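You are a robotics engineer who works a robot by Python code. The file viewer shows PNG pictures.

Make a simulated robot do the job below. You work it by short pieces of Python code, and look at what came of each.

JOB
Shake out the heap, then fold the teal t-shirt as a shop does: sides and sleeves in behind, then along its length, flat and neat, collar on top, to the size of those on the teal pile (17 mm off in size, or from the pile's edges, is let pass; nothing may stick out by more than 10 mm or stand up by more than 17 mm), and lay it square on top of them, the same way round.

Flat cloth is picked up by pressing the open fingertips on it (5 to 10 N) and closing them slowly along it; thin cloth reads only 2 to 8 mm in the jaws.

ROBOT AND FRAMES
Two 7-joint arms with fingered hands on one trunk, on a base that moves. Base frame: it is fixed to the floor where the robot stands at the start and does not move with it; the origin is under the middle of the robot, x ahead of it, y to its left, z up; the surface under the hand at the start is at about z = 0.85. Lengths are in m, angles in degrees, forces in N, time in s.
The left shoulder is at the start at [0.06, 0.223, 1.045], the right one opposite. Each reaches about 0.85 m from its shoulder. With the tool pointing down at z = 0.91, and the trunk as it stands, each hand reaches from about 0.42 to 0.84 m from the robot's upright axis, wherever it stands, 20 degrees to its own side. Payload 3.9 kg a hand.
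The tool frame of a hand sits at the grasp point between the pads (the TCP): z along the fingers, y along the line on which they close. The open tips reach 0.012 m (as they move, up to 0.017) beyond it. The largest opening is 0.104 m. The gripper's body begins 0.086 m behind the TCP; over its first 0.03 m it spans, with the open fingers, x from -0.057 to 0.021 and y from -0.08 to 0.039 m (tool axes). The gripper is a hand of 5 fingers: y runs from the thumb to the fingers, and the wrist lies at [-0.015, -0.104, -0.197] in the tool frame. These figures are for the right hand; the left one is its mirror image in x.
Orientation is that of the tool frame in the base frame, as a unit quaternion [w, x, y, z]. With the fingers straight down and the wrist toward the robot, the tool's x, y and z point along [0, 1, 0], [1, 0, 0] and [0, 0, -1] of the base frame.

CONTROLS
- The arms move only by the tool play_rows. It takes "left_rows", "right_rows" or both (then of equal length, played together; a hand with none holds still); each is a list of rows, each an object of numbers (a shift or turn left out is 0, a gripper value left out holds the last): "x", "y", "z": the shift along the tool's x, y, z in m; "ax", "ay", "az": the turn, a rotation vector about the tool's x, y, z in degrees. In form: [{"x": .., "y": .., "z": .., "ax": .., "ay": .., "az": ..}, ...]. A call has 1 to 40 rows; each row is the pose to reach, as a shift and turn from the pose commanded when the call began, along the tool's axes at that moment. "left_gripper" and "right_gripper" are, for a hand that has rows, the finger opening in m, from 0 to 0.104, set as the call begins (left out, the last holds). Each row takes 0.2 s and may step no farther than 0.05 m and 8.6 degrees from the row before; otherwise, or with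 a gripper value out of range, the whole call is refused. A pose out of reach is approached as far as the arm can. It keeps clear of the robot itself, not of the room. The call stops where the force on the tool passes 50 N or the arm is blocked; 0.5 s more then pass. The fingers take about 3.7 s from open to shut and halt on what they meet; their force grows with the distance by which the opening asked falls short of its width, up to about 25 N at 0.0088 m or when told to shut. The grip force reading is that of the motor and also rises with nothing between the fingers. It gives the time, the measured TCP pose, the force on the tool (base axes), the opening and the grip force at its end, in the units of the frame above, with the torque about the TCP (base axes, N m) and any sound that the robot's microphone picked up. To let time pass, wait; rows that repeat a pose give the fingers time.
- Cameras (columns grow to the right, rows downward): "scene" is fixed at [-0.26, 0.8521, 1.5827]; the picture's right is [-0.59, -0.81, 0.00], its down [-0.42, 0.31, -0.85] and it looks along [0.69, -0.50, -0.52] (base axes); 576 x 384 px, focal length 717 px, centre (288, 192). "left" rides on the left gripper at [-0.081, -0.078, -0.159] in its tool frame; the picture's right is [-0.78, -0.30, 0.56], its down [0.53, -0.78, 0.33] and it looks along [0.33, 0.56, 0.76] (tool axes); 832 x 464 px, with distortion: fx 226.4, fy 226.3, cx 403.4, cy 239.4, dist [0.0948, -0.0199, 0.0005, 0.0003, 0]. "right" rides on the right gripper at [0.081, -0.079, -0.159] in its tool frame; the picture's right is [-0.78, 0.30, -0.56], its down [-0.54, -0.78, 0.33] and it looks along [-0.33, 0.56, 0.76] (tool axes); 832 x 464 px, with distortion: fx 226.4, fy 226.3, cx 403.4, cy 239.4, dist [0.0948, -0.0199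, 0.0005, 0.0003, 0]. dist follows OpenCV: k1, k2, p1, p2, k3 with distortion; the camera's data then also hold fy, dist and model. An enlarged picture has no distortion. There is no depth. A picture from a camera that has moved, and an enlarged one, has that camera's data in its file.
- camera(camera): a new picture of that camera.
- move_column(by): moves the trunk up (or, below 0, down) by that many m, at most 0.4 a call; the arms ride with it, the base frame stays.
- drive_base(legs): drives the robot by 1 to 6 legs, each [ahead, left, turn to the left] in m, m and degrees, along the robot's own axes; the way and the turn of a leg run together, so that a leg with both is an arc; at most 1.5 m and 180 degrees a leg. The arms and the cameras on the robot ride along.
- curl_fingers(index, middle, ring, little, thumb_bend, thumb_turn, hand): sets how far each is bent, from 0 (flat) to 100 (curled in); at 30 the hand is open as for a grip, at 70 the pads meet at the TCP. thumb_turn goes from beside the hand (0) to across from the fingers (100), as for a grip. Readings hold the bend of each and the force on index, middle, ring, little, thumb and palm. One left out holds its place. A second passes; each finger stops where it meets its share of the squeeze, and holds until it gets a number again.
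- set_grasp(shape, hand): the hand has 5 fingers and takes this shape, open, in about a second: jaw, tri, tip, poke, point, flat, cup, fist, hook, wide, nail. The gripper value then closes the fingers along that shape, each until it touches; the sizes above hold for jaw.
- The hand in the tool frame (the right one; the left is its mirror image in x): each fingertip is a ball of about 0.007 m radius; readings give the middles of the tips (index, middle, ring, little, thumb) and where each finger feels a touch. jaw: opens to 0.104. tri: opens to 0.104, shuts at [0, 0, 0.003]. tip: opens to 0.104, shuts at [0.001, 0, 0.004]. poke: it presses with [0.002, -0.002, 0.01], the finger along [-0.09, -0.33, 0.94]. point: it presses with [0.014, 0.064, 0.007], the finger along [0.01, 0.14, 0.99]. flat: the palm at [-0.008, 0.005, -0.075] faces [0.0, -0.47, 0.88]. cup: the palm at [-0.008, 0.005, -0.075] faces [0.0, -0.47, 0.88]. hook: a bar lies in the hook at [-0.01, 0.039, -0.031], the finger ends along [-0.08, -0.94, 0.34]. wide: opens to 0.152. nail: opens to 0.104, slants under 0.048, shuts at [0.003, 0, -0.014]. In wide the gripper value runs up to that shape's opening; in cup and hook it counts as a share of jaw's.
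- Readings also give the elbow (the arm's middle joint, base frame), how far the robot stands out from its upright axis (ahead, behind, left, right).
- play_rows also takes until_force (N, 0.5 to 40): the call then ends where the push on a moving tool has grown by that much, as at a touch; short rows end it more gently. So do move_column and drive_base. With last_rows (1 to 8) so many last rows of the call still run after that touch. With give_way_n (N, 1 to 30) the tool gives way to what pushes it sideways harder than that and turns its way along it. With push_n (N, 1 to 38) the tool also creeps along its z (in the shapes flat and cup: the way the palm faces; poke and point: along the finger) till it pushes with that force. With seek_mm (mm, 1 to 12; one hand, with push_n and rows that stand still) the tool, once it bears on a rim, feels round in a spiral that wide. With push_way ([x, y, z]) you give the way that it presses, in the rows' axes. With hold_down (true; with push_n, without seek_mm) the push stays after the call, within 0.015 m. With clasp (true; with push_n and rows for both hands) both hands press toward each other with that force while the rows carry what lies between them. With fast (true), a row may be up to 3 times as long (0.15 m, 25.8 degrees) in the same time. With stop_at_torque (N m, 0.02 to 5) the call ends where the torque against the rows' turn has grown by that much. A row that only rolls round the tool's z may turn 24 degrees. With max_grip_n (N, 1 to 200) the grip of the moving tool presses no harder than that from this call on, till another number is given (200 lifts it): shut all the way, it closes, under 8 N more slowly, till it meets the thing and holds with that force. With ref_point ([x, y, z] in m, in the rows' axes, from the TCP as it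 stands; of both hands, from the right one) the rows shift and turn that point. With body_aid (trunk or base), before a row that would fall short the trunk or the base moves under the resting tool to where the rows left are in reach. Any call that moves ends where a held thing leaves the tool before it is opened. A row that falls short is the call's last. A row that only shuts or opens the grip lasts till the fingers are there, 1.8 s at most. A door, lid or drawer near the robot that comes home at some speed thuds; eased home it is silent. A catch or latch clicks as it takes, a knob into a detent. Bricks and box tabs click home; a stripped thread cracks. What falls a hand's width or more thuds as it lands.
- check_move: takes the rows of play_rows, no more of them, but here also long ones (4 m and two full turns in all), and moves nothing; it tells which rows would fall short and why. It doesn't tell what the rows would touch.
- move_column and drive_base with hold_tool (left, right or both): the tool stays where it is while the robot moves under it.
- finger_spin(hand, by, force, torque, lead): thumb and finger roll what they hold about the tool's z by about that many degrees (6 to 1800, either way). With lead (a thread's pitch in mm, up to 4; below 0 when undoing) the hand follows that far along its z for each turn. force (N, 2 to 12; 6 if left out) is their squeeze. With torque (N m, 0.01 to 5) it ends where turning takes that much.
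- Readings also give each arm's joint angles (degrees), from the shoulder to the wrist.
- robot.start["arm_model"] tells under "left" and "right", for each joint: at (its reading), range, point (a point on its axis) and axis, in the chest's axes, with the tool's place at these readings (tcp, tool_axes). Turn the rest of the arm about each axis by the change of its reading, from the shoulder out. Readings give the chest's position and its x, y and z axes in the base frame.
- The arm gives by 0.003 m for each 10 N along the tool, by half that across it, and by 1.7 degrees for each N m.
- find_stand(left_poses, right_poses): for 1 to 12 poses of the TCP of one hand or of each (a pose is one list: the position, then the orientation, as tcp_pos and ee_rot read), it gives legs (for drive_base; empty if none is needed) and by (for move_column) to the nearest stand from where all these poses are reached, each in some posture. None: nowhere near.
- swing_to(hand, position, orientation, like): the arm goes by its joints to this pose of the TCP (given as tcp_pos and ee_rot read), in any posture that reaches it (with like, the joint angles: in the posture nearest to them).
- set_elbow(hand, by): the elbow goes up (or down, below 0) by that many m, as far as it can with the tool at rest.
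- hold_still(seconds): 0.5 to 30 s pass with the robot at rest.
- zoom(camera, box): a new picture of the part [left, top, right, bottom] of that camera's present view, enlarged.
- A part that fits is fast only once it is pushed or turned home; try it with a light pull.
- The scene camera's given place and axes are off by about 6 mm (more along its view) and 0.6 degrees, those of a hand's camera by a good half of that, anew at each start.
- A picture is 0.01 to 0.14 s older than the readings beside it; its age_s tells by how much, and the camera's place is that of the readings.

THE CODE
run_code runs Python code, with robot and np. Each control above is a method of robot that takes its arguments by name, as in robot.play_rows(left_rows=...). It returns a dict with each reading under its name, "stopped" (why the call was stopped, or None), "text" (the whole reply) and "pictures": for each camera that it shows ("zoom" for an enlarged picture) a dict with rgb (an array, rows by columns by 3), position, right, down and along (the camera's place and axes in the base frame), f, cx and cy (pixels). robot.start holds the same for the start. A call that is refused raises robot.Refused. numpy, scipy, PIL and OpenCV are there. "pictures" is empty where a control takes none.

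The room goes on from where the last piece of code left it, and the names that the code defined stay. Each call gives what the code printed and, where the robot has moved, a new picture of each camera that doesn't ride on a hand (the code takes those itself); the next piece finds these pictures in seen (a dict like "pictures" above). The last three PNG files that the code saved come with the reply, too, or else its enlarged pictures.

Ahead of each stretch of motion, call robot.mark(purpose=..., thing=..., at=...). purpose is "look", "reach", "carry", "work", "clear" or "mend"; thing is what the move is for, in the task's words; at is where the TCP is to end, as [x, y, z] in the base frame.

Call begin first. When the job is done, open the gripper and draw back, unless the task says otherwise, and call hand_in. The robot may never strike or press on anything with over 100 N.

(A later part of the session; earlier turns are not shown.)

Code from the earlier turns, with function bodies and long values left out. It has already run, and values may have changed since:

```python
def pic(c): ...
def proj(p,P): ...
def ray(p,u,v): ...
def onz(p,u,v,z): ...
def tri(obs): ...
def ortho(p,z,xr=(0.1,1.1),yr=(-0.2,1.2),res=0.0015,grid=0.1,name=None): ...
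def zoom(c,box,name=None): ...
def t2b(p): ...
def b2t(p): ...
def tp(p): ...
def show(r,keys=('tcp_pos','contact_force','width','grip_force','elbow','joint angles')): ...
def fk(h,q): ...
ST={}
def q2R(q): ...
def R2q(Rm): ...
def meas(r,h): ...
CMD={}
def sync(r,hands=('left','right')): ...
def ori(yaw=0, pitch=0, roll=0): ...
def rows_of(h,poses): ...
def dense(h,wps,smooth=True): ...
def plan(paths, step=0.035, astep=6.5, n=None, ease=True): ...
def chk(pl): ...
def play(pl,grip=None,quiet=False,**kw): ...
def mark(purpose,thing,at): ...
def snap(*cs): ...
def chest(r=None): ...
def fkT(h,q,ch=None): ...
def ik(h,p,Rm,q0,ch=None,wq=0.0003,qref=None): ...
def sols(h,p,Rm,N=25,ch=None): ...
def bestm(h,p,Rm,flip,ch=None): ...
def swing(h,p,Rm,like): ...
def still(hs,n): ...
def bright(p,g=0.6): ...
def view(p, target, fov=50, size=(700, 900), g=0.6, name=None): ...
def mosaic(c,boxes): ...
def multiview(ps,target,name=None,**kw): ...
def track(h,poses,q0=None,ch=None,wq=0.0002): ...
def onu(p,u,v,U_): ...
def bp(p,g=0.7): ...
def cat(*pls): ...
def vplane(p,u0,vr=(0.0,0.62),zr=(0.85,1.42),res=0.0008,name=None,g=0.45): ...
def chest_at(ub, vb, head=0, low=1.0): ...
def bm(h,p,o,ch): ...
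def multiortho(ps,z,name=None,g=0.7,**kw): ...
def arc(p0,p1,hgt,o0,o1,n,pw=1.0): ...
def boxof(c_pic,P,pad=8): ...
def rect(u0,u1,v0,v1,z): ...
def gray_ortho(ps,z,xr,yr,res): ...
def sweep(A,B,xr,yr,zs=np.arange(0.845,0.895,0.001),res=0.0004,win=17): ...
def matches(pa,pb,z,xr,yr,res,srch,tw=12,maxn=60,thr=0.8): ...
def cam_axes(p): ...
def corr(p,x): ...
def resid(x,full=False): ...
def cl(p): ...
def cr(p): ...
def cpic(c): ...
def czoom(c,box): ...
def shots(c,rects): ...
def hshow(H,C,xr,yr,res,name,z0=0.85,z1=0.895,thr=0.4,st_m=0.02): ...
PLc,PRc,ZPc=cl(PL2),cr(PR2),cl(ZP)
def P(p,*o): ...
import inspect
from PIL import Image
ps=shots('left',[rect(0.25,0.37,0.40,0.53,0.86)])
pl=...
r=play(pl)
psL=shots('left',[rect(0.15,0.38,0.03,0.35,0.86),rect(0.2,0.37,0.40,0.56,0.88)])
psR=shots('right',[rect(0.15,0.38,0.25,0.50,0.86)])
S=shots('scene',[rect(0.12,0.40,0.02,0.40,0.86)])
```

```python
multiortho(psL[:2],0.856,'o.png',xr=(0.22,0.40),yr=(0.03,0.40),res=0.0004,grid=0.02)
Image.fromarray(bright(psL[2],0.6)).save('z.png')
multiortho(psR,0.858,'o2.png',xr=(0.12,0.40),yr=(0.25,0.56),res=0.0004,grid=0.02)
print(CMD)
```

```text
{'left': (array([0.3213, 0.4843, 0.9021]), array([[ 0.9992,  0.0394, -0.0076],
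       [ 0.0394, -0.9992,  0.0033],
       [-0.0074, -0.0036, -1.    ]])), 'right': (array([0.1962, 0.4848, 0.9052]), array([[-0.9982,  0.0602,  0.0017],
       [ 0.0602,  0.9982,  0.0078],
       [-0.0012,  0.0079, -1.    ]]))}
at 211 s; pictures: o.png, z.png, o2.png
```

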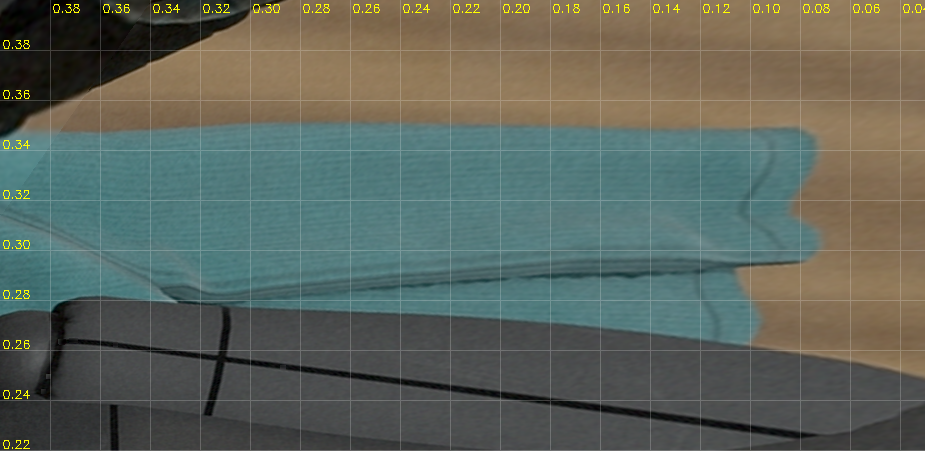

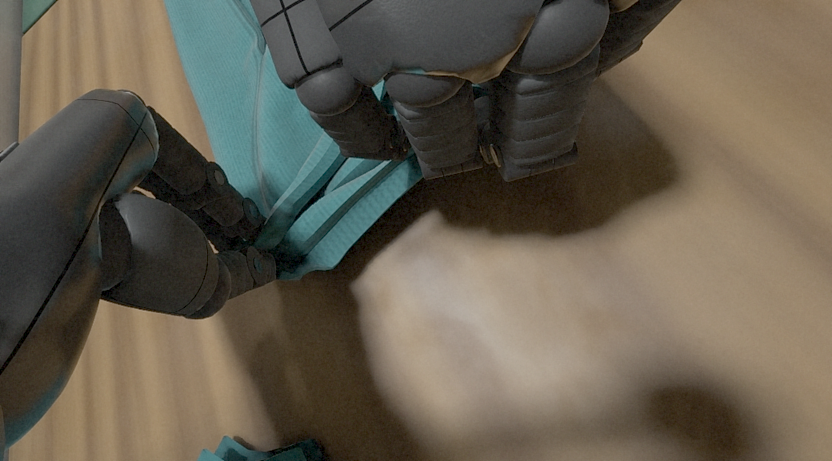

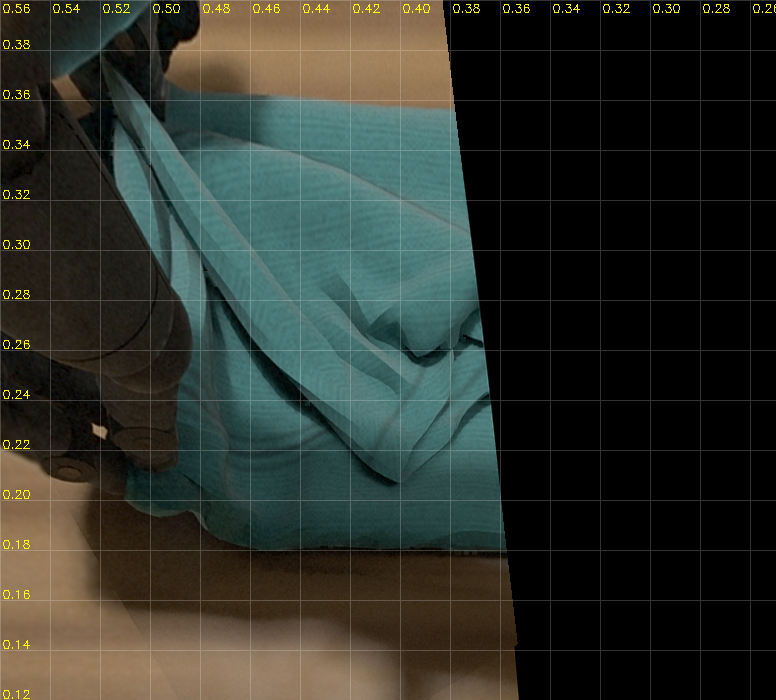

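```python
W=[(0.440,0.941),(0.390,0.981),(0.340,1.011),(0.290,1.021),(0.240,1.006),(0.190,0.971),(0.155,0.935),(0.140,0.912)]
def foldpath(yl,yr_):
    Lp=[];Rp=[]
    for v,z in W:
        s=(0.485-v)/(0.485-0.14)
        Lp.append(P((0.3213+0.0067*min(1,2*s),v,z),-88+(yl+88)*s,0)); Rp.append(P((0.196+0.003*s,v,z),87+(yr_-87)*s,0))
    return plan({'left':Lp,'right':Rp},step=0.022)
for yl,yr_ in [(-88,87),(-82,80),(-78,74)]:
    pl=foldpath(yl,yr_); print(yl,yr_,len(pl['left']),chk(pl)[:500])
```

```text
-88 87 22 every row is in reach
left fingertips at the last pose, as now bent (base frame): [[0.689, 0.327, 0.908], [0.705, 0.333, 0.907], [0.72, 0.344, 0.912], [0.734, 0.348, 0.924], [0.689, 0.344, 0.908]]
right fingertips at the last pose, as now bent (base frame): [[0.568, 0.288, 0.909], [0.586, 0.294, 0.91], [0.602, 0.296, 0.913], [0.616, 0.303, 0.925], [0.579, 0.281, 0.911]]
-82 80 22 every row is in reach
left fingertips at the last pose, as now bent (base frame): [[0.69, 0.327, 0.908], [0.705, 0.334, 0.907], [0.719, 0.346, 0.912], [0.733, 0.352, 0.924], [0.688, 0.343, 0.908]]
right fingertips at the last pose, as now bent (base frame): [[0.568, 0.289, 0.909], [0.587, 0.293, 0.91], [0.603, 0.293, 0.913], [0.618, 0.298, 0.925], [0.578, 0.281, 0.911]]
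-78 74 22 every row is in reach
left fingertips at the last pose, as now bent (base frame): [[0.69, 0.327, 0.908], [0.705, 0.335, 0.907], [0.718, 0.348, 0.912], [0.731, 0.355, 0.924], [0.687, 0.342, 0.908]]
right fingertips at the last pose, as now bent (base frame): [[0.569, 0.29, 0.909], [0.588, 0.291, 0.91], [0.604, 0.29, 0.913], [0.618, 0.293, 0.925], [0.577, 0.28, 0.911]]
at 211 s; pictures: scene
```

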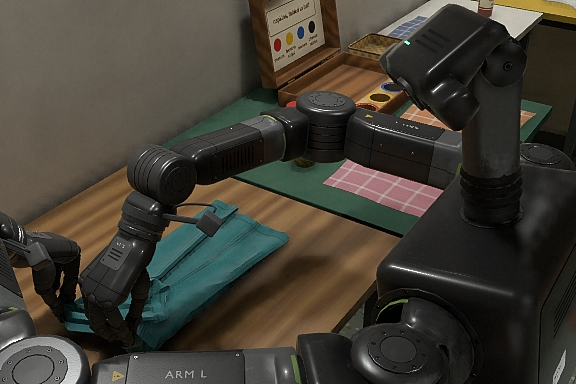

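```python
mark('work','teal t-shirt, fold along its length',(0.263,0.14,0.912))
pl=foldpath(-82,80)
k=int(np.argmin([abs(p[0][1]-0.30) for p in pl['left']]))+1
print(k,pl['left'][k-1][0])
r=play({h:p[:k] for h,p in pl.items()})
print(r['left_fingertips'],r['right_fingertips'])
psL=shots('left',[]); psR=shots('right',[])
S=shots('scene',[rect(0.12,0.40,0.05,0.45,0.92)])
Image.fromarray(bright(psL[0],0.7)).save('l.png')
Image.fromarray(bright(psR[0],0.7)).save('r.png')
Image.fromarray(bright(S[-1],0.7)).save('s.png')
```

```text
12 [0.328  0.2898 1.0209]
t 214.6 stopped None base [0.0993, 0.257, 20.7] [-0.256  0.28 ]
  left tcpT [0.3274 0.289  1.021 ] F [-1.3 -0.5 -0.2] w 0.0 g 10.2 elbT [0.11 0.58 1.14] [113.8, 17.5, -85.4, 60.1, 121.7, -76.1, -40.7]
  right tcpT [0.1982 0.289  1.0209] F [ 1.5 -0.1  0.2] w 0.0 g 25.1 elbT [ 0.09 -0.08  1.12] [109.1, 28.3, -73.8, 97.0, 108.9, -73.2, -11.3]
[[-0.0063, 0.003, 0.0041], [0.0101, 0.0037, 0.0047], [0.0287, 0.0002, -0.001], [0.0426, 0.0005, -0.0126], [-0.0007, -0.0121, 0.0035]] [[0.0068, 0.0029, 0.0039], [-0.0122, 0.0032, 0.003], [-0.0286, -0.0001, 0.0002], [-0.043, 0.0015, -0.013], [-0.001, -0.0065, 0.0024]]
at 215 s; pictures: scene, l.png, r.png, s.png
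```

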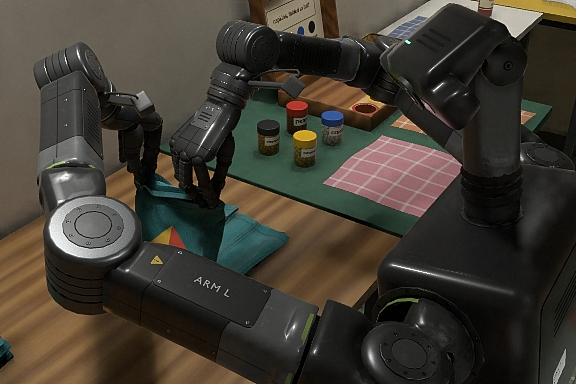

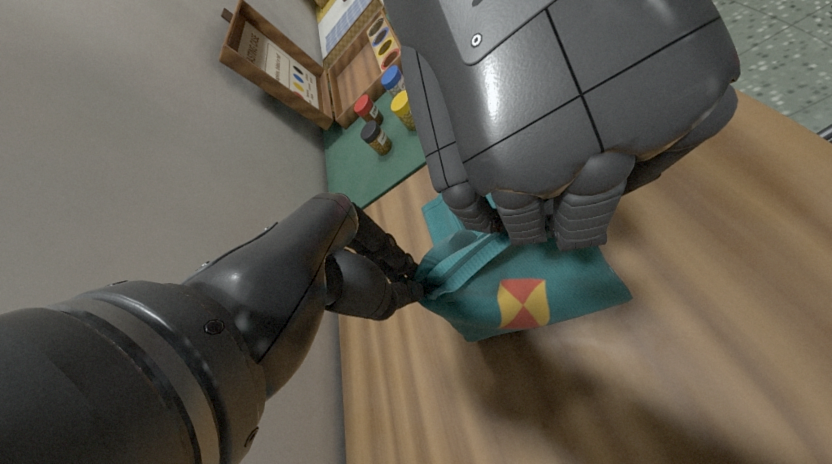

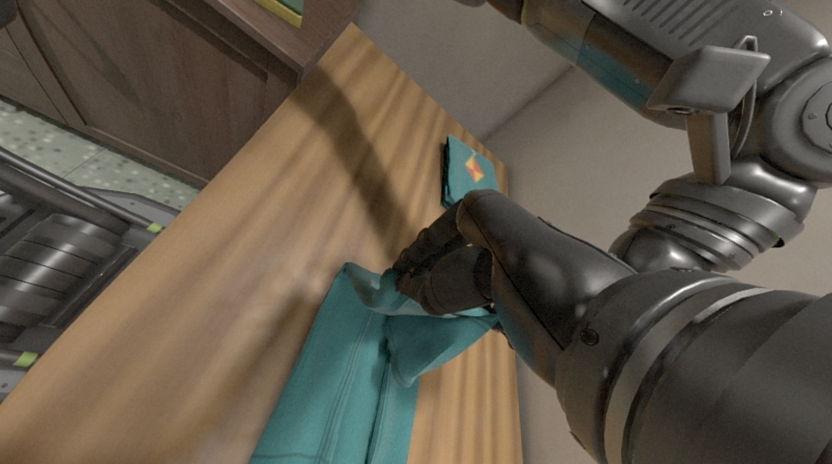

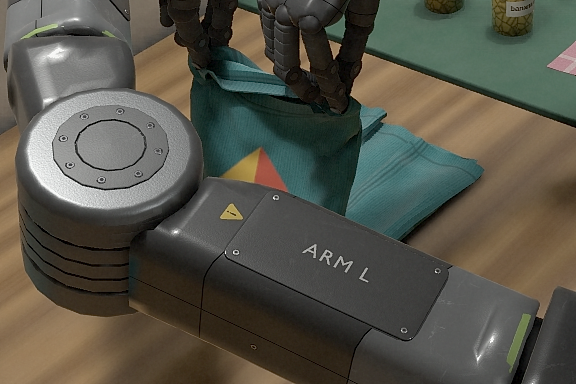

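```python
zr=czoom('right',[290,240,540,440]); Image.fromarray(bright(zr,0.6)).save('r.png')
zl=czoom('left',[400,170,660,360]); Image.fromarray(bright(zl,0.6)).save('l.png')
multiortho([psR[0],zr],0.858,'o.png',xr=(0.12,0.42),yr=(0.10,0.42),res=0.0004,grid=0.02)
for z in (0.90,0.93,0.96,0.99): print(z,onz(psR[0],(403,386),z).round(3))
print(onz(psL[0],(468,341),0.857).round(3),onz(psL[0],(632,298),0.857).round(3),onz(psL[0],(421,207),0.86).round(3),onz(psR[0],(346,263),0.857).round(3))
```

```text
Traceback (most recent call last):
  File "code106", line 4, in <module>
    for z in (0.90,0.93,0.96,0.99): print(z,onz(psR[0],(403,386),z).round(3))
                                            ~~~^^^^^^^^^^^^^^^^^^^^
TypeError: onz() missing 1 required positional argument: 'z'
at 218 s; pictures: r.png, l.png, o.png
```

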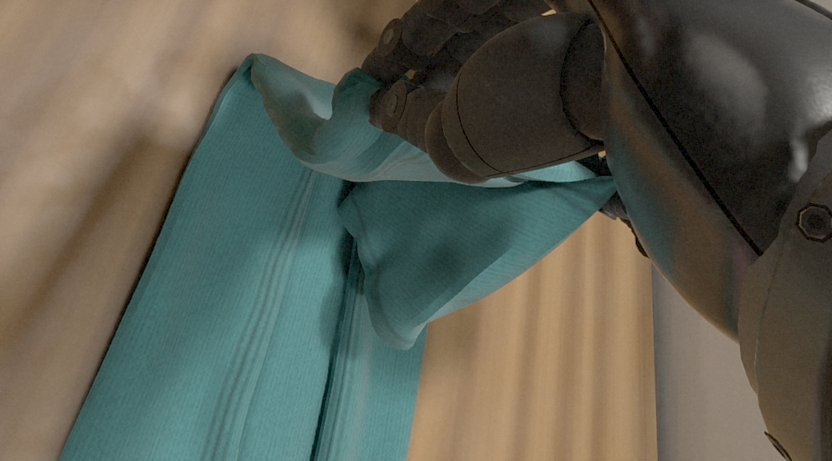

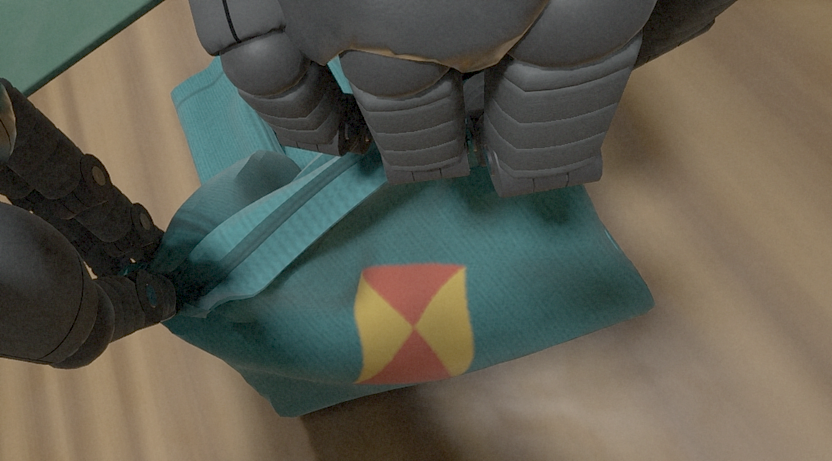

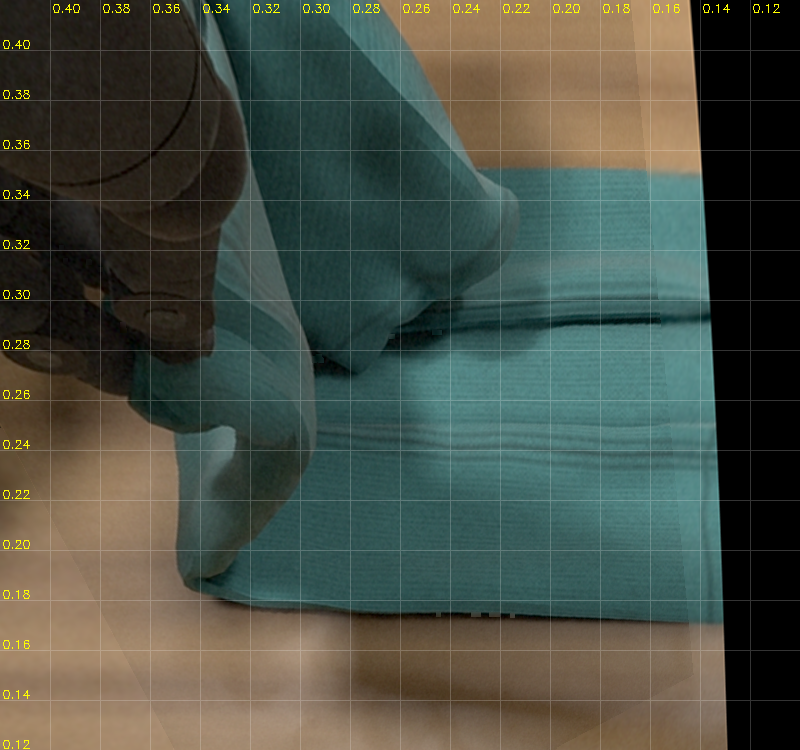

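```python
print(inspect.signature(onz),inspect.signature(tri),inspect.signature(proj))
zr=czoom('right',[290,240,540,440]); zl=czoom('left',[400,170,660,360])
print(zr['position'],zl['position'])
for z in (0.88,0.90,0.92,0.94,0.96):
    p=onz(zr,403,347,z); print(z,p.round(3),np.round(proj(zl,p)), 'cuff low',onz(zr,340,205,z).round(3))
print('far foot',onz(zl,282,414,0.862).round(3),'near foot',onz(zl,653,305,0.862).round(3),onz(zr,248,56,0.862).round(3),'far hem',onz(zl,171,95,0.86).round(3))
multiortho(S,0.858,'o.png',xr=(0.10,0.42),yr=(0.0,0.4),res=0.0005,grid=0.05)
```

```text
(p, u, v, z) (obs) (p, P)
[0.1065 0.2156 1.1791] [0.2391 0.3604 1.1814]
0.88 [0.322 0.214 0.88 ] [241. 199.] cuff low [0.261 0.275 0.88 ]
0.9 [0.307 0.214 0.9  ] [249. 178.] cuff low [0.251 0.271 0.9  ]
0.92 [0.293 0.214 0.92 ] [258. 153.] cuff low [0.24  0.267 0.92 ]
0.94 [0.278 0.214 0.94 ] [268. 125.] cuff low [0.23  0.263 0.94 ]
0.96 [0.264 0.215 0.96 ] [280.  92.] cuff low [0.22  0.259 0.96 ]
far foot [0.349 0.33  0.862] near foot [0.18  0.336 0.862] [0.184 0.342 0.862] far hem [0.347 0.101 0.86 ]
at 219 s; pictures: o.png
```

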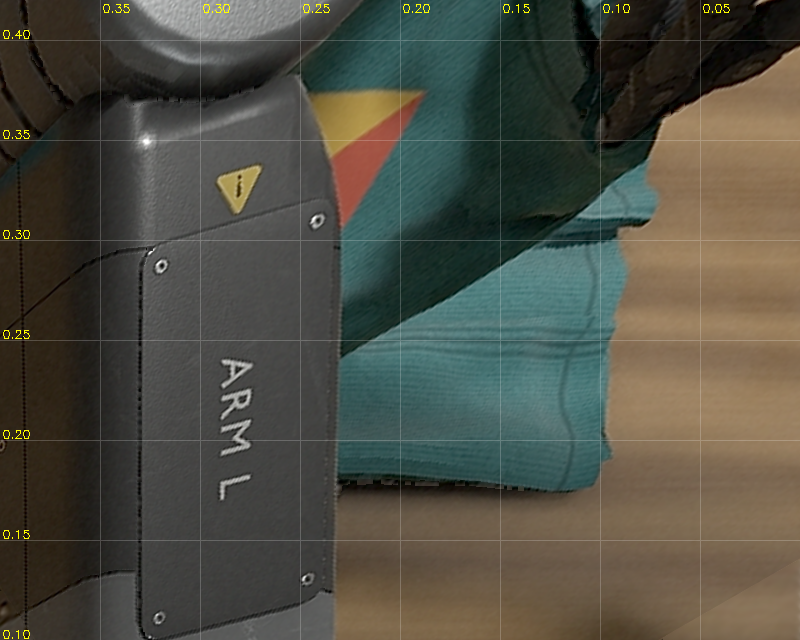

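```python
W2=[(-0.015,0.276,1.005),(-0.032,0.256,0.976),(-0.025,0.226,0.956),(-0.006,0.190,0.937),(0.002,0.160,0.922),(0.001,0.138,0.912)]
Lp=[];Rp=[]
for du,v,z in W2:
    s=(0.485-v)/(0.485-0.14)
    Lp.append(P((0.328+du,v,z),-88+6*s,0)); Rp.append(P((0.199+du,v,z),87-7*s,0))
pl=plan({'left':Lp,'right':Rp},step=0.018)
t=chk(pl); print(t[:100])
if t.startswith('every row'):
    mark('work','teal t-shirt, fold along its length',(0.264,0.138,0.912))
    r=play(pl)
    psL=shots('left',[rect(0.15,0.38,0.07,0.33,0.87)]); psR=shots('right',[rect(0.15,0.38,0.07,0.33,0.87)])
    S=shots('scene',[rect(0.12,0.40,0.05,0.36,0.87)])
    Image.fromarray(bright(psL[-1],0.7)).save('l.png')
    Image.fromarray(bright(psR[-1],0.7)).save('r.png')
    Image.fromarray(bright(S[-1],0.7)).save('s.png')
```

```text
every row is in reach
left fingertips at the last pose, as now bent (base frame): [[0.691, 0.325, 0.
t 222.7 stopped None base [0.0993, 0.257, 20.7] [-0.256  0.28 ]
  left tcpT [0.3277 0.1379 0.9128] F [-1.  -0.4  0.1] w 0.0 g 9.2 elbT [0.12 0.47 1.09] [105.2, -2.4, -90.8, 49.6, 115.3, -61.3, -34.7]
  right tcpT [0.2012 0.1373 0.9132] F [ 1.1  0.6 -0.7] w 0.0 g 24.1 elbT [ 0.01 -0.2   1.05] [94.8, 54.0, -74.8, 108.6, 107.7, -68.7, -27.1]
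at 223 s; pictures: scene, l.png, r.png, s.png
```

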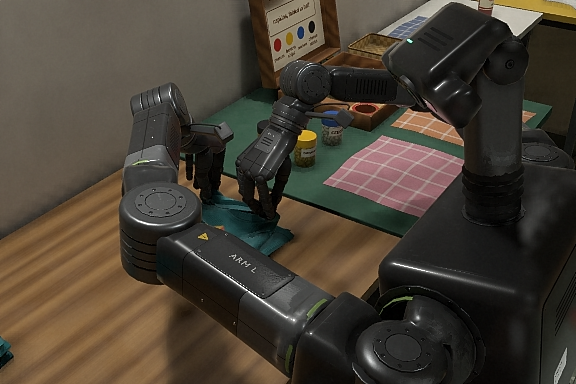

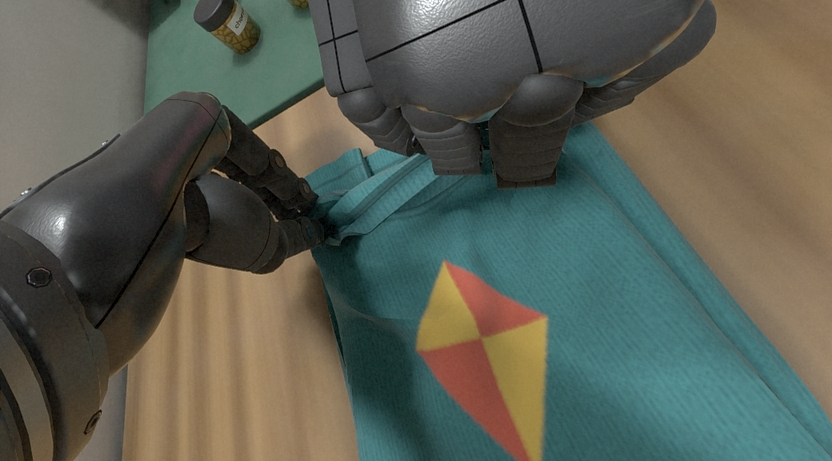

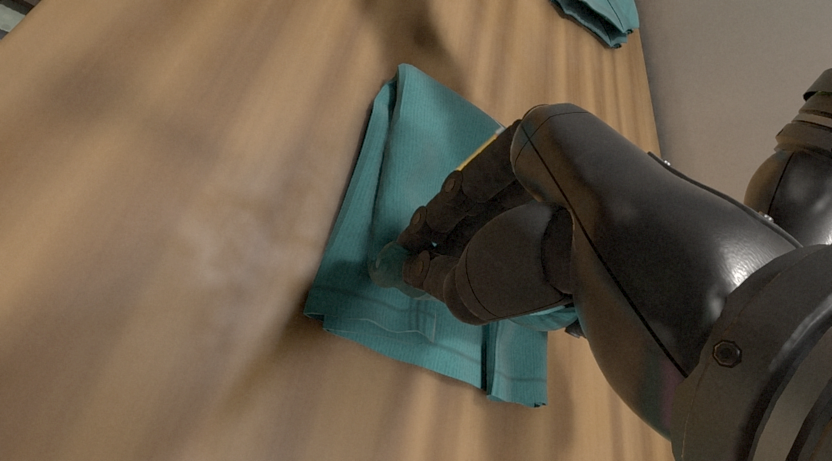

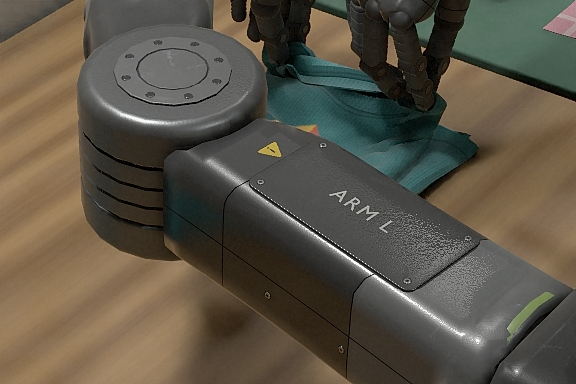

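```python
multiortho(psL,0.870,'o.png',xr=(0.13,0.39),yr=(0.05,0.36),res=0.00035,grid=0.02)
multiortho(psR,0.860,'o2.png',xr=(0.13,0.39),yr=(0.05,0.36),res=0.00035,grid=0.02)
Image.fromarray(bright(psL[0],0.7)).save('l.png')
print(psL[0]['position'],psR[0]['position'])
```

```text
[0.2357 0.2042 1.0733] [0.1058 0.0687 1.0717]
at 223 s; pictures: o.png, o2.png, l.png
```

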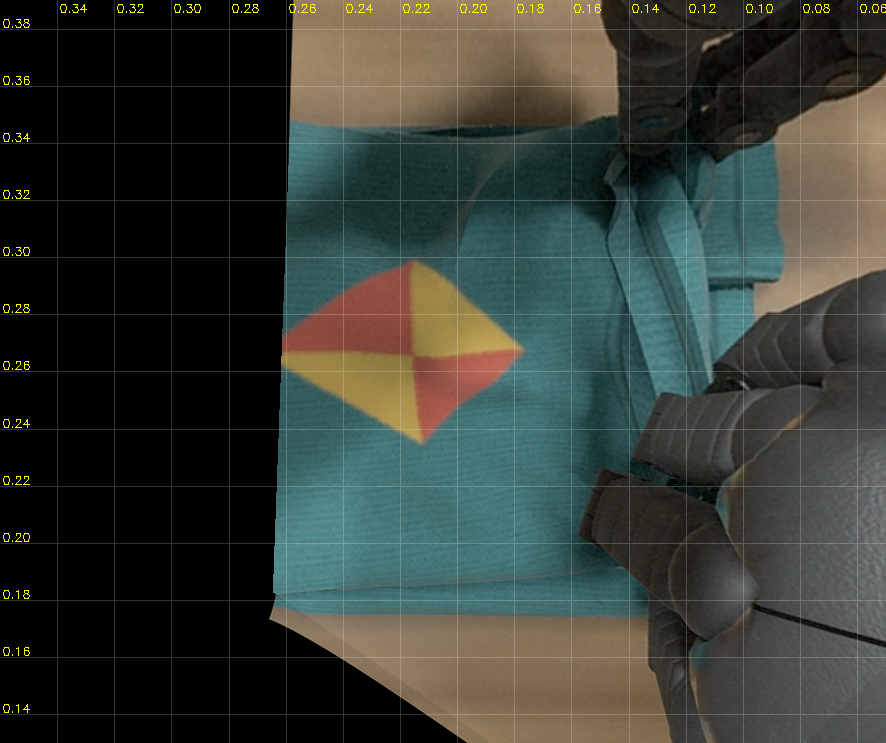

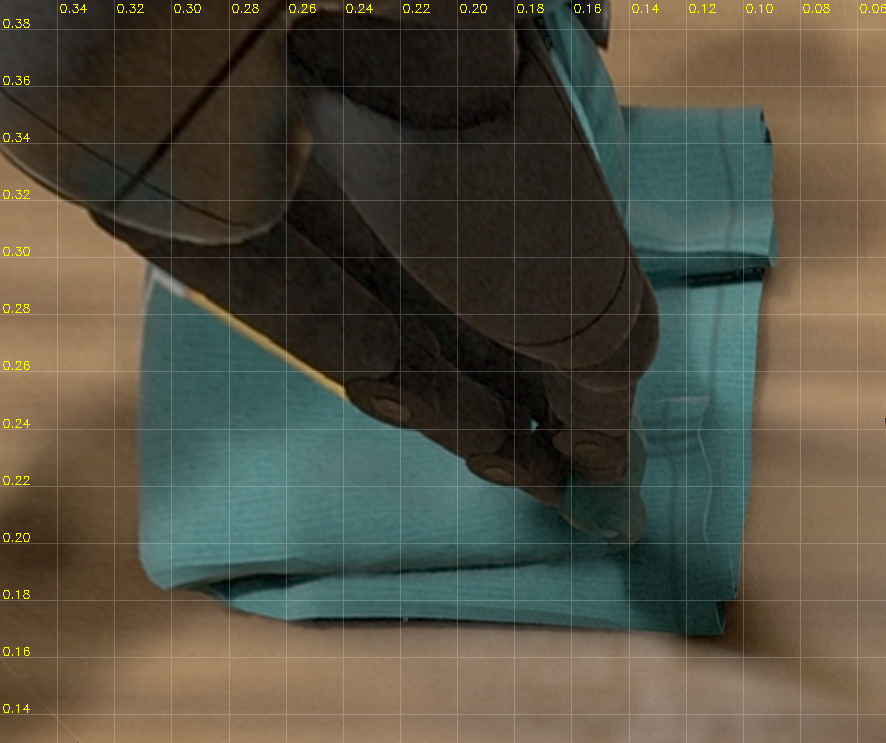

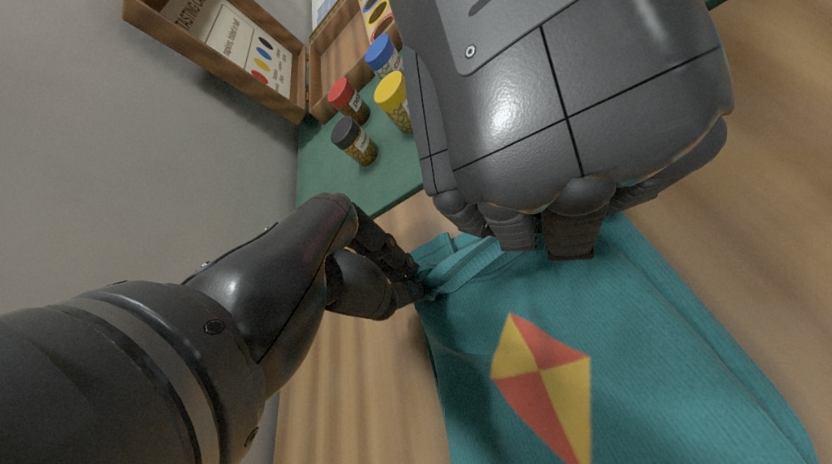

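```python
def ispic(p): return isinstance(p,dict) and 'rgb' in p and 'position' in p
cands=[]
for k,v in list(globals().items()):
    items=[(k,v)] if ispic(v) else ([(f'{k}[{i}]',x) for i,x in enumerate(v) if ispic(x)] if isinstance(v,(list,tuple)) and len(v)<30 else ([(f'{k}[{i!r}]',x) for i,x in v.items() if ispic(x)] if isinstance(v,dict) and len(v)<40 else []))
    for n,p in items:
        try:
            q=np.ravel(proj(p,np.array([0.41,0.67,0.885]))); d=np.array([0.41,0.67,0.885])-np.array(p['position'])
            if 0<q[0]<p['rgb'].shape[1] and 0<q[1]<p['rgb'].shape[0] and d@np.array(p['along'])>0: cands.append((n,np.round(p['position'],3).tolist(),round(p['f']),q.round().tolist()))
        except Exception as e: pass
for c in cands: print(c)
```

```text
('L0', [0.292, 0.372, 1.297], 226, [385.0, 338.0])
('L1', [-0.142, 0.487, 1.296], 226, [378.0, 174.0])
('ZP', [-0.142, 0.487, 1.296], 1255, [402.0, 233.0])
('L2', [-0.084, 0.707, 1.416], 226, [465.0, 161.0])
('R2', [-0.019, 0.468, 1.36], 226, [272.0, 113.0])
('PL2', [-0.084, 0.707, 1.416], 1069, [396.0, 209.0])
('PR2', [-0.019, 0.468, 1.36], 875, [443.0, 228.0])
('R3', [0.11, 0.408, 1.055], 226, [536.0, 236.0])
('VR', [-0.047, 0.054, 1.242], 586, [310.0, 583.0])
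('la', [0.085, 0.638, 1.075], 375, [96.0, 242.0])
('psR[0]', [0.106, 0.069, 1.072], 226, [505.0, 101.0])
('Ra', [0.109, 0.378, 1.023], 226, [554.0, 215.0])
('L4', [0.218, 0.271, 1.088], 226, [260.0, 296.0])
('L5', [0.31, 0.323, 1.11], 226, [276.0, 420.0])
('PLc', [-0.085, 0.707, 1.418], 1069, [390.0, 207.0])
('PRc', [-0.025, 0.47, 1.359], 875, [458.0, 230.0])
('ZPc', [-0.143, 0.487, 1.298], 1255, [397.0, 233.0])
('Rr', [0.11, 0.409, 1.055], 226, [537.0, 236.0])
at 223 s; pictures: none, as the robot has not moved
```

```python
multiortho([PLc],0.885,'o.png',xr=(0.28,0.55),yr=(0.52,0.82),res=0.00035,grid=0.02)
Image.fromarray(bright(PRc,0.7)).save('r.png')
```

```text
at 223 s; pictures: o.png, r.png
```

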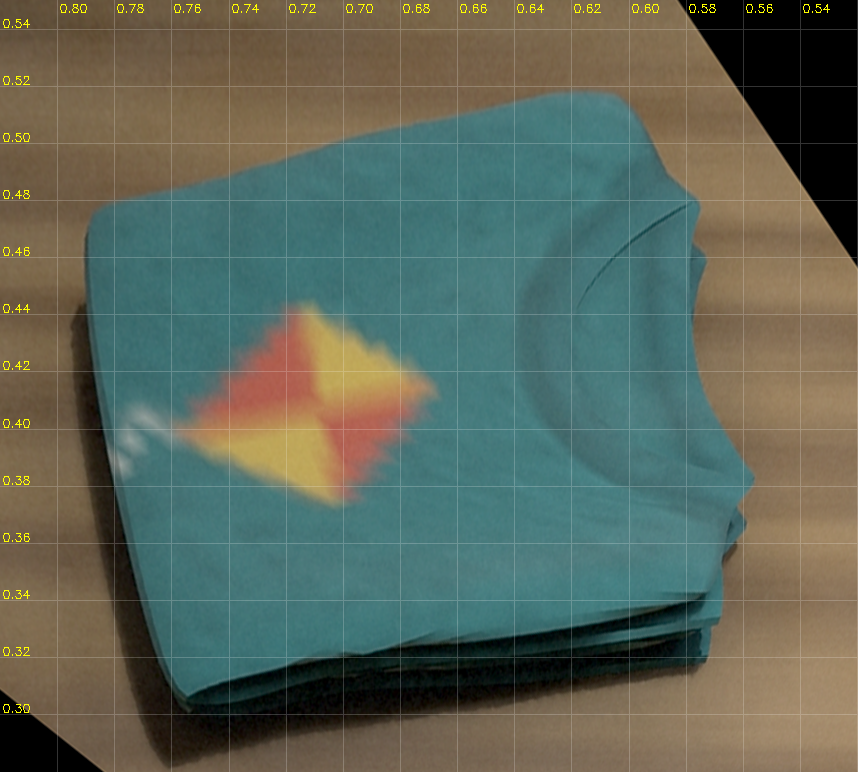

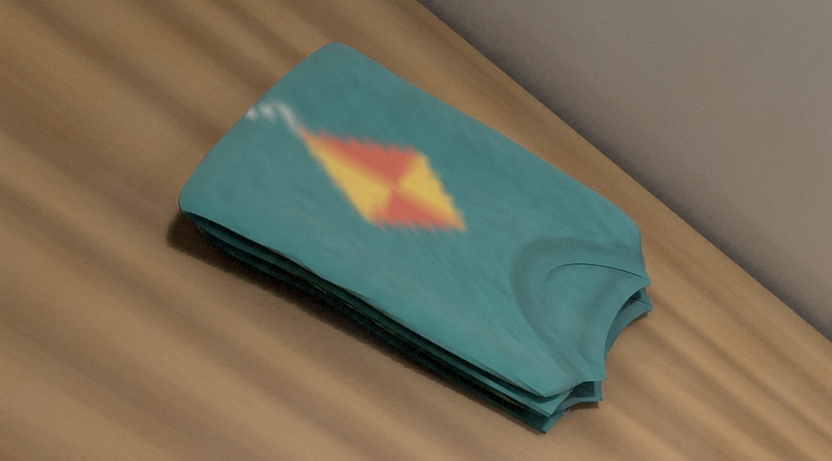

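```python
mark('work','teal t-shirt, lay the shoulders on the hem',(0.26,0.138,0.886))
pl=plan({'left':[P((0.3255,0.138,0.886),-82,0)],'right':[P((0.194,0.138,0.886),80,0)]},step=0.008)
r=play(pl)
mark('clear','teal t-shirt',(0.26,0.136,0.886))
pl=plan({'left':[P((0.3255,0.134,0.886),-82,0)],'right':[P((0.194,0.134,0.886),80,0)]},n=7,ease=False)
r=play(pl,grip={'left':0.04,'right':0.04})
print(r['left_fingertips'],r['right_fingertips'])
psL=shots('left',[rect(0.17,0.37,0.05,0.22,0.87)]); psR=shots('right',[rect(0.15,0.38,0.05,0.33,0.87)])
S=shots('scene',[rect(0.14,0.38,0.05,0.24,0.87)])
Image.fromarray(bright(psL[-1],0.7)).save('l.png')
Image.fromarray(bright(psR[-1],0.7)).save('r.png')
Image.fromarray(bright(S[-1],0.7)).save('s.png')
```

```text
t 224.4 stopped None base [0.0993, 0.257, 20.7] [-0.256  0.28 ]
  left tcpT [0.3243 0.1383 0.8867] F [-1.1 -0.7  1. ] w 0.0 g 10.0 elbT [0.13 0.48 1.08] [102.6, -1.5, -91.5, 52.0, 113.4, -58.9, -34.0]
  right tcpT [0.195  0.1378 0.8879] F [1.5 0.2 0.4] w 0.0 g 25.0 elbT [ 0.   -0.2   1.04] [91.8, 55.1, -75.7, 110.6, 105.3, -65.9, -27.4]
t 227.0 stopped None base [0.0993, 0.257, 20.7] [-0.256  0.28 ]
  left tcpT [0.3241 0.1341 0.8864] F [-0.2 -0.3  0. ] w 0.0414 g 0.1 elbT [0.13 0.47 1.08] [103.8, -2.2, -93.4, 51.4, 115.7, -58.0, -34.4]
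  right tcpT [0.1956 0.1335 0.8873] F [0.5 0.1 0. ] w 0.039 g 0.1 elbT [-0.   -0.2   1.04] [91.8, 55.6, -75.4, 110.5, 105.8, -66.3, -27.9]
[[-0.0057, 0.0269, 0.0042], [0.0105, 0.0262, 0.0038], [0.0274, 0.0271, -0.0004], [0.0427, 0.0296, -0.0117], [0.0002, -0.0294, 0.0027]] [[0.0062, 0.028, 0.0037], [-0.011, 0.0277, 0.0042], [-0.0268, 0.0281, 0.0001], [-0.0431, 0.0294, -0.0118], [0.0005, -0.0276, 0.003]]
at 227 s; pictures: scene, l.png, r.png, s.png
```

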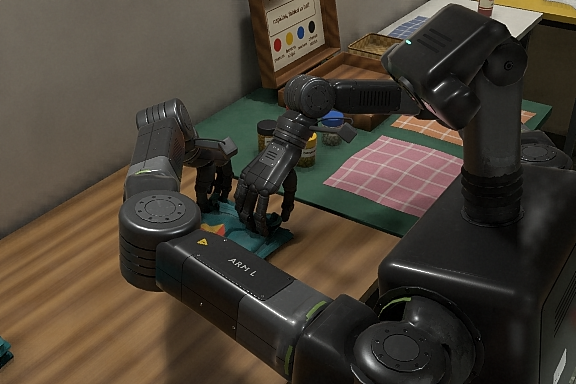

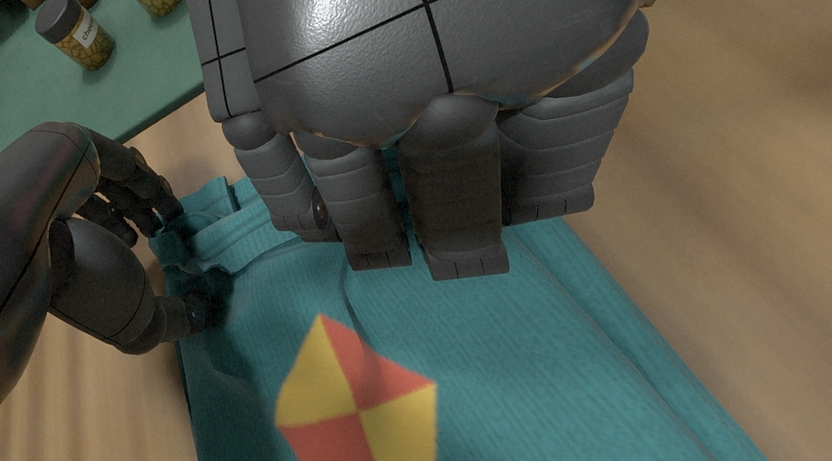

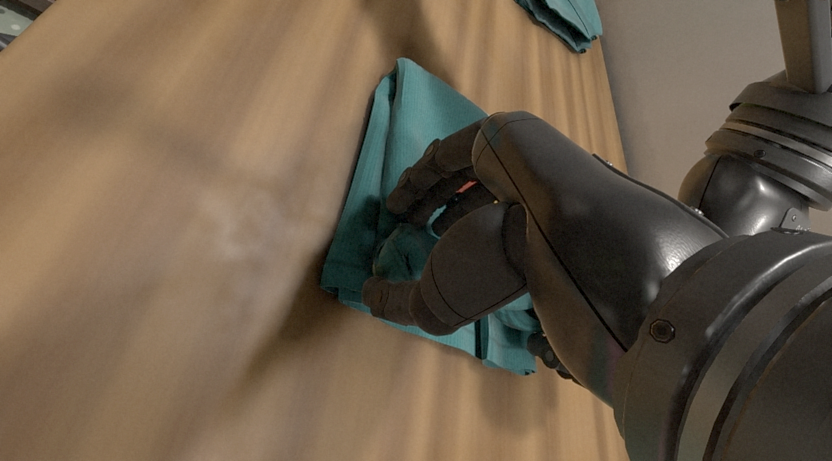

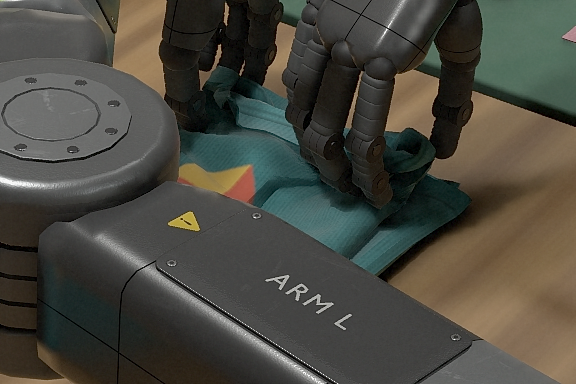

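```python
a=czoom('left',[385,225,525,330]); Image.fromarray(bright(a,0.55)).save('l.png')
b=czoom('right',[345,205,465,320]); Image.fromarray(bright(b,0.5)).save('r.png')
c=czoom('scene',[195,185,300,255]); Image.fromarray(bright(c,0.55)).resize((1152,768)).save('s.png')
print(a['position'],b['position'],c['position'])
```

```text
[0.2319 0.2004 1.047 ] [0.1001 0.0649 1.0455] [-0.3821  0.9634  1.5827]
at 227 s; pictures: l.png, r.png, s.png
```

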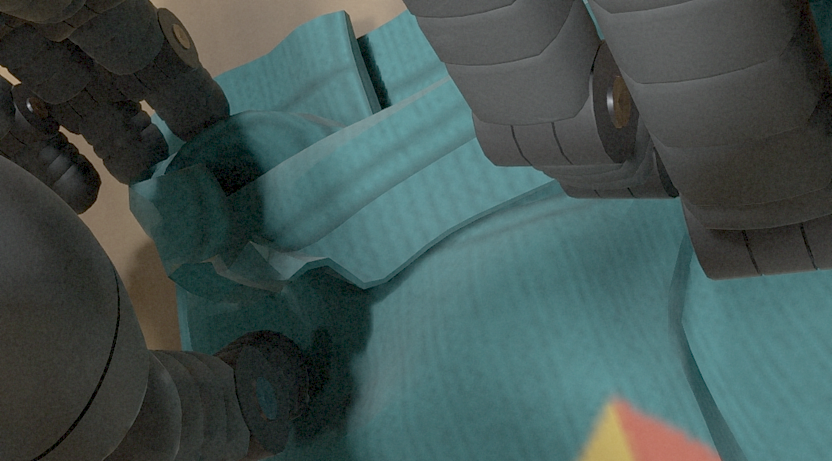

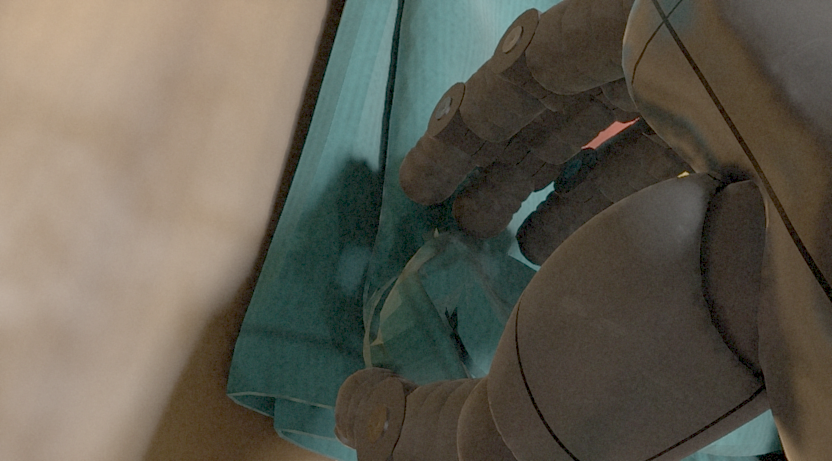

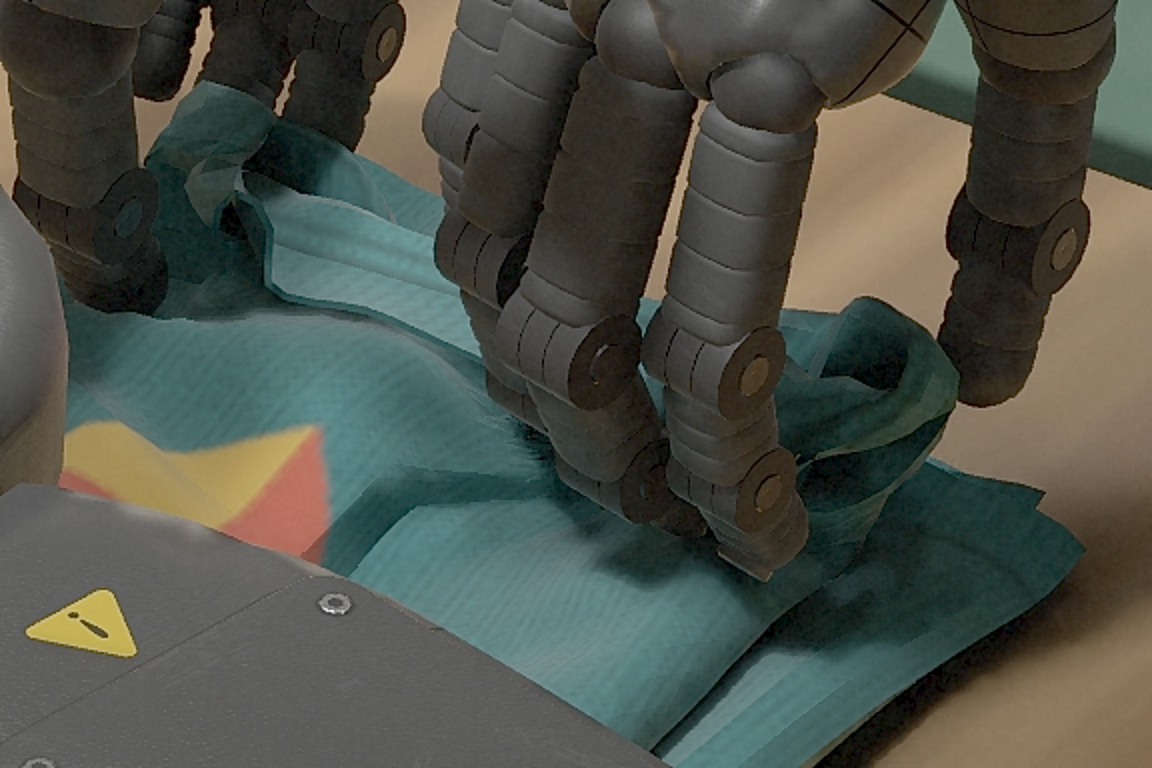

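```python
pl=plan({'left':[P((0.319,0.115,0.888),-82,0),P((0.317,0.085,0.887),-81,0),P((0.317,0.066,0.886),-80,0)],
         'right':[P((0.195,0.115,0.888),80,0),P((0.193,0.085,0.887),79,0),P((0.192,0.066,0.886),78,0)]},step=0.011)
t=chk(pl); print(t[:300])
if t.startswith('every row'):
    mark('work','teal t-shirt, stroke the collar flat',(0.255,0.066,0.886))
    r=play(pl)
    psL=shots('left',[rect(0.16,0.37,0.04,0.22,0.87)]); psR=shots('right',[rect(0.15,0.38,0.05,0.33,0.87)])
    c=czoom('scene',[195,175,315,265])
    Image.fromarray(bright(psL[-1],0.65)).save('l.png')
    Image.fromarray(bright(psR[-1],0.65)).save('r.png')
    Image.fromarray(bright(c,0.6)).resize((1152,768)).save('s.png')
```

```text
every row is in reach
left fingertips at the last pose, as now bent (base frame): [[0.718, 0.233, 0.882], [0.733, 0.242, 0.882], [0.747, 0.25, 0.886], [0.762, 0.255, 0.898], [0.695, 0.285, 0.883]]
right fingertips at the last pose, as now bent (base frame): [[0.586, 0.242, 0.883], [0.602, 0.244, 0.8
t 229.5 stopped None base [0.0993, 0.257, 20.7] [-0.256  0.28 ]
  left tcpT [0.3158 0.0659 0.8864] F [-0.3 -0.1  0.2] w 0.0414 g 0.1 elbT [0.11 0.4  1.08] [102.8, -15.0, -91.9, 37.2, 114.0, -58.9, -33.5]
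  right tcpT [0.1931 0.0652 0.8876] F [ 0.4 -0.   0.3] w 0.039 g 0.0 elbT [-0.05 -0.23  1.04] [90.5, 65.0, -74.1, 109.2, 110.7, -68.5, -37.2]
at 230 s; pictures: scene, l.png, r.png, s.png
```

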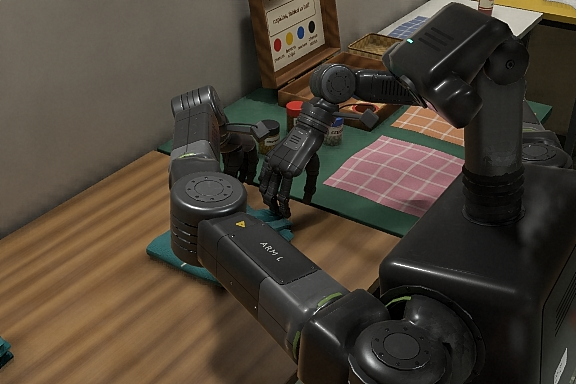

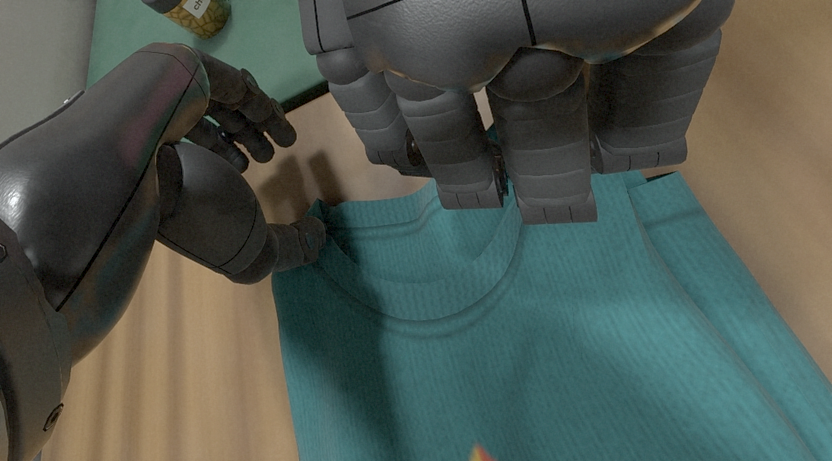

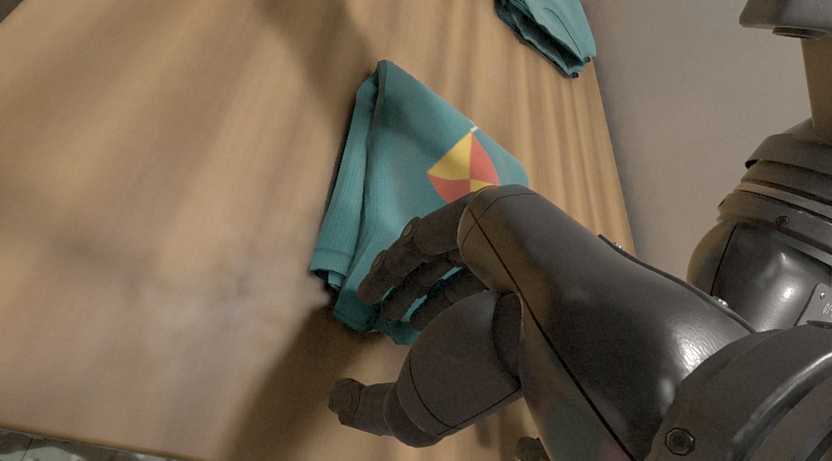

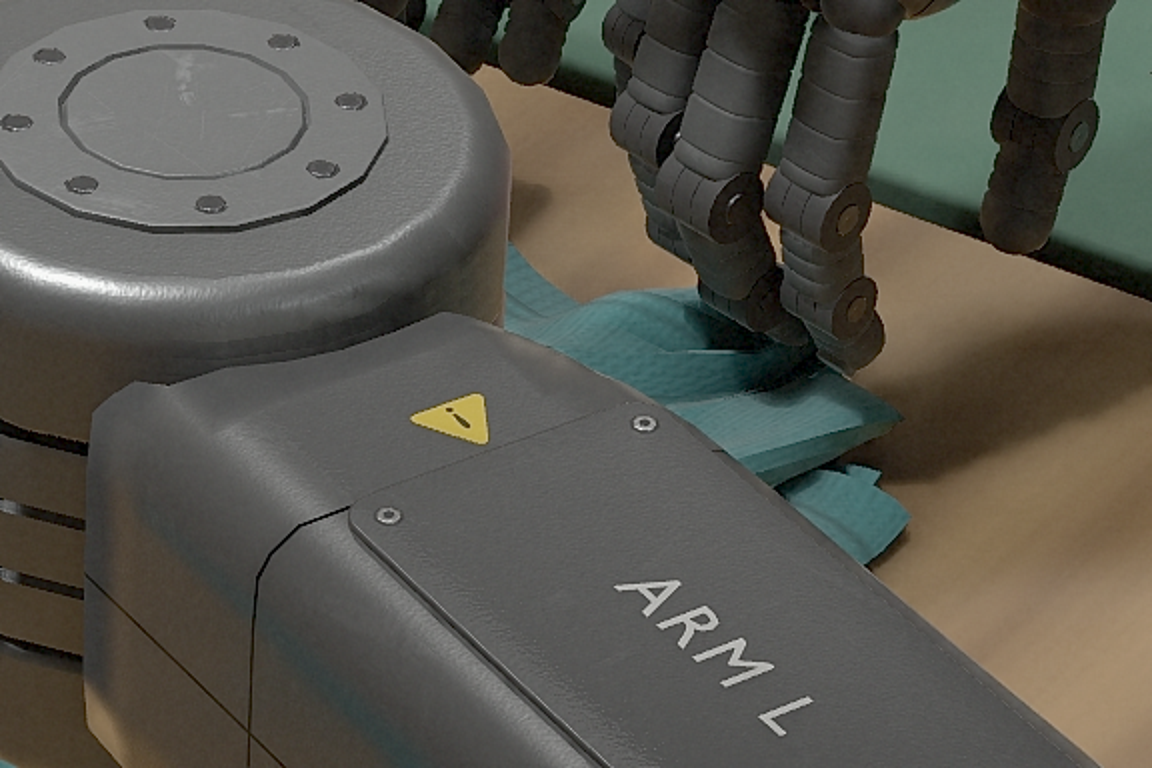

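```python
multiortho(psL,0.866,'o.png',xr=(0.13,0.39),yr=(0.03,0.34),res=0.00035,grid=0.02)
multiortho(psR,0.866,'o2.png',xr=(0.13,0.39),yr=(0.03,0.34),res=0.00035,grid=0.02)
print(psL[0]['position'],psR[0]['position'])
```

```text
[0.2224 0.1297 1.0471] [ 0.0958 -0.0004  1.0455]
at 230 s; pictures: o.png, o2.png
```

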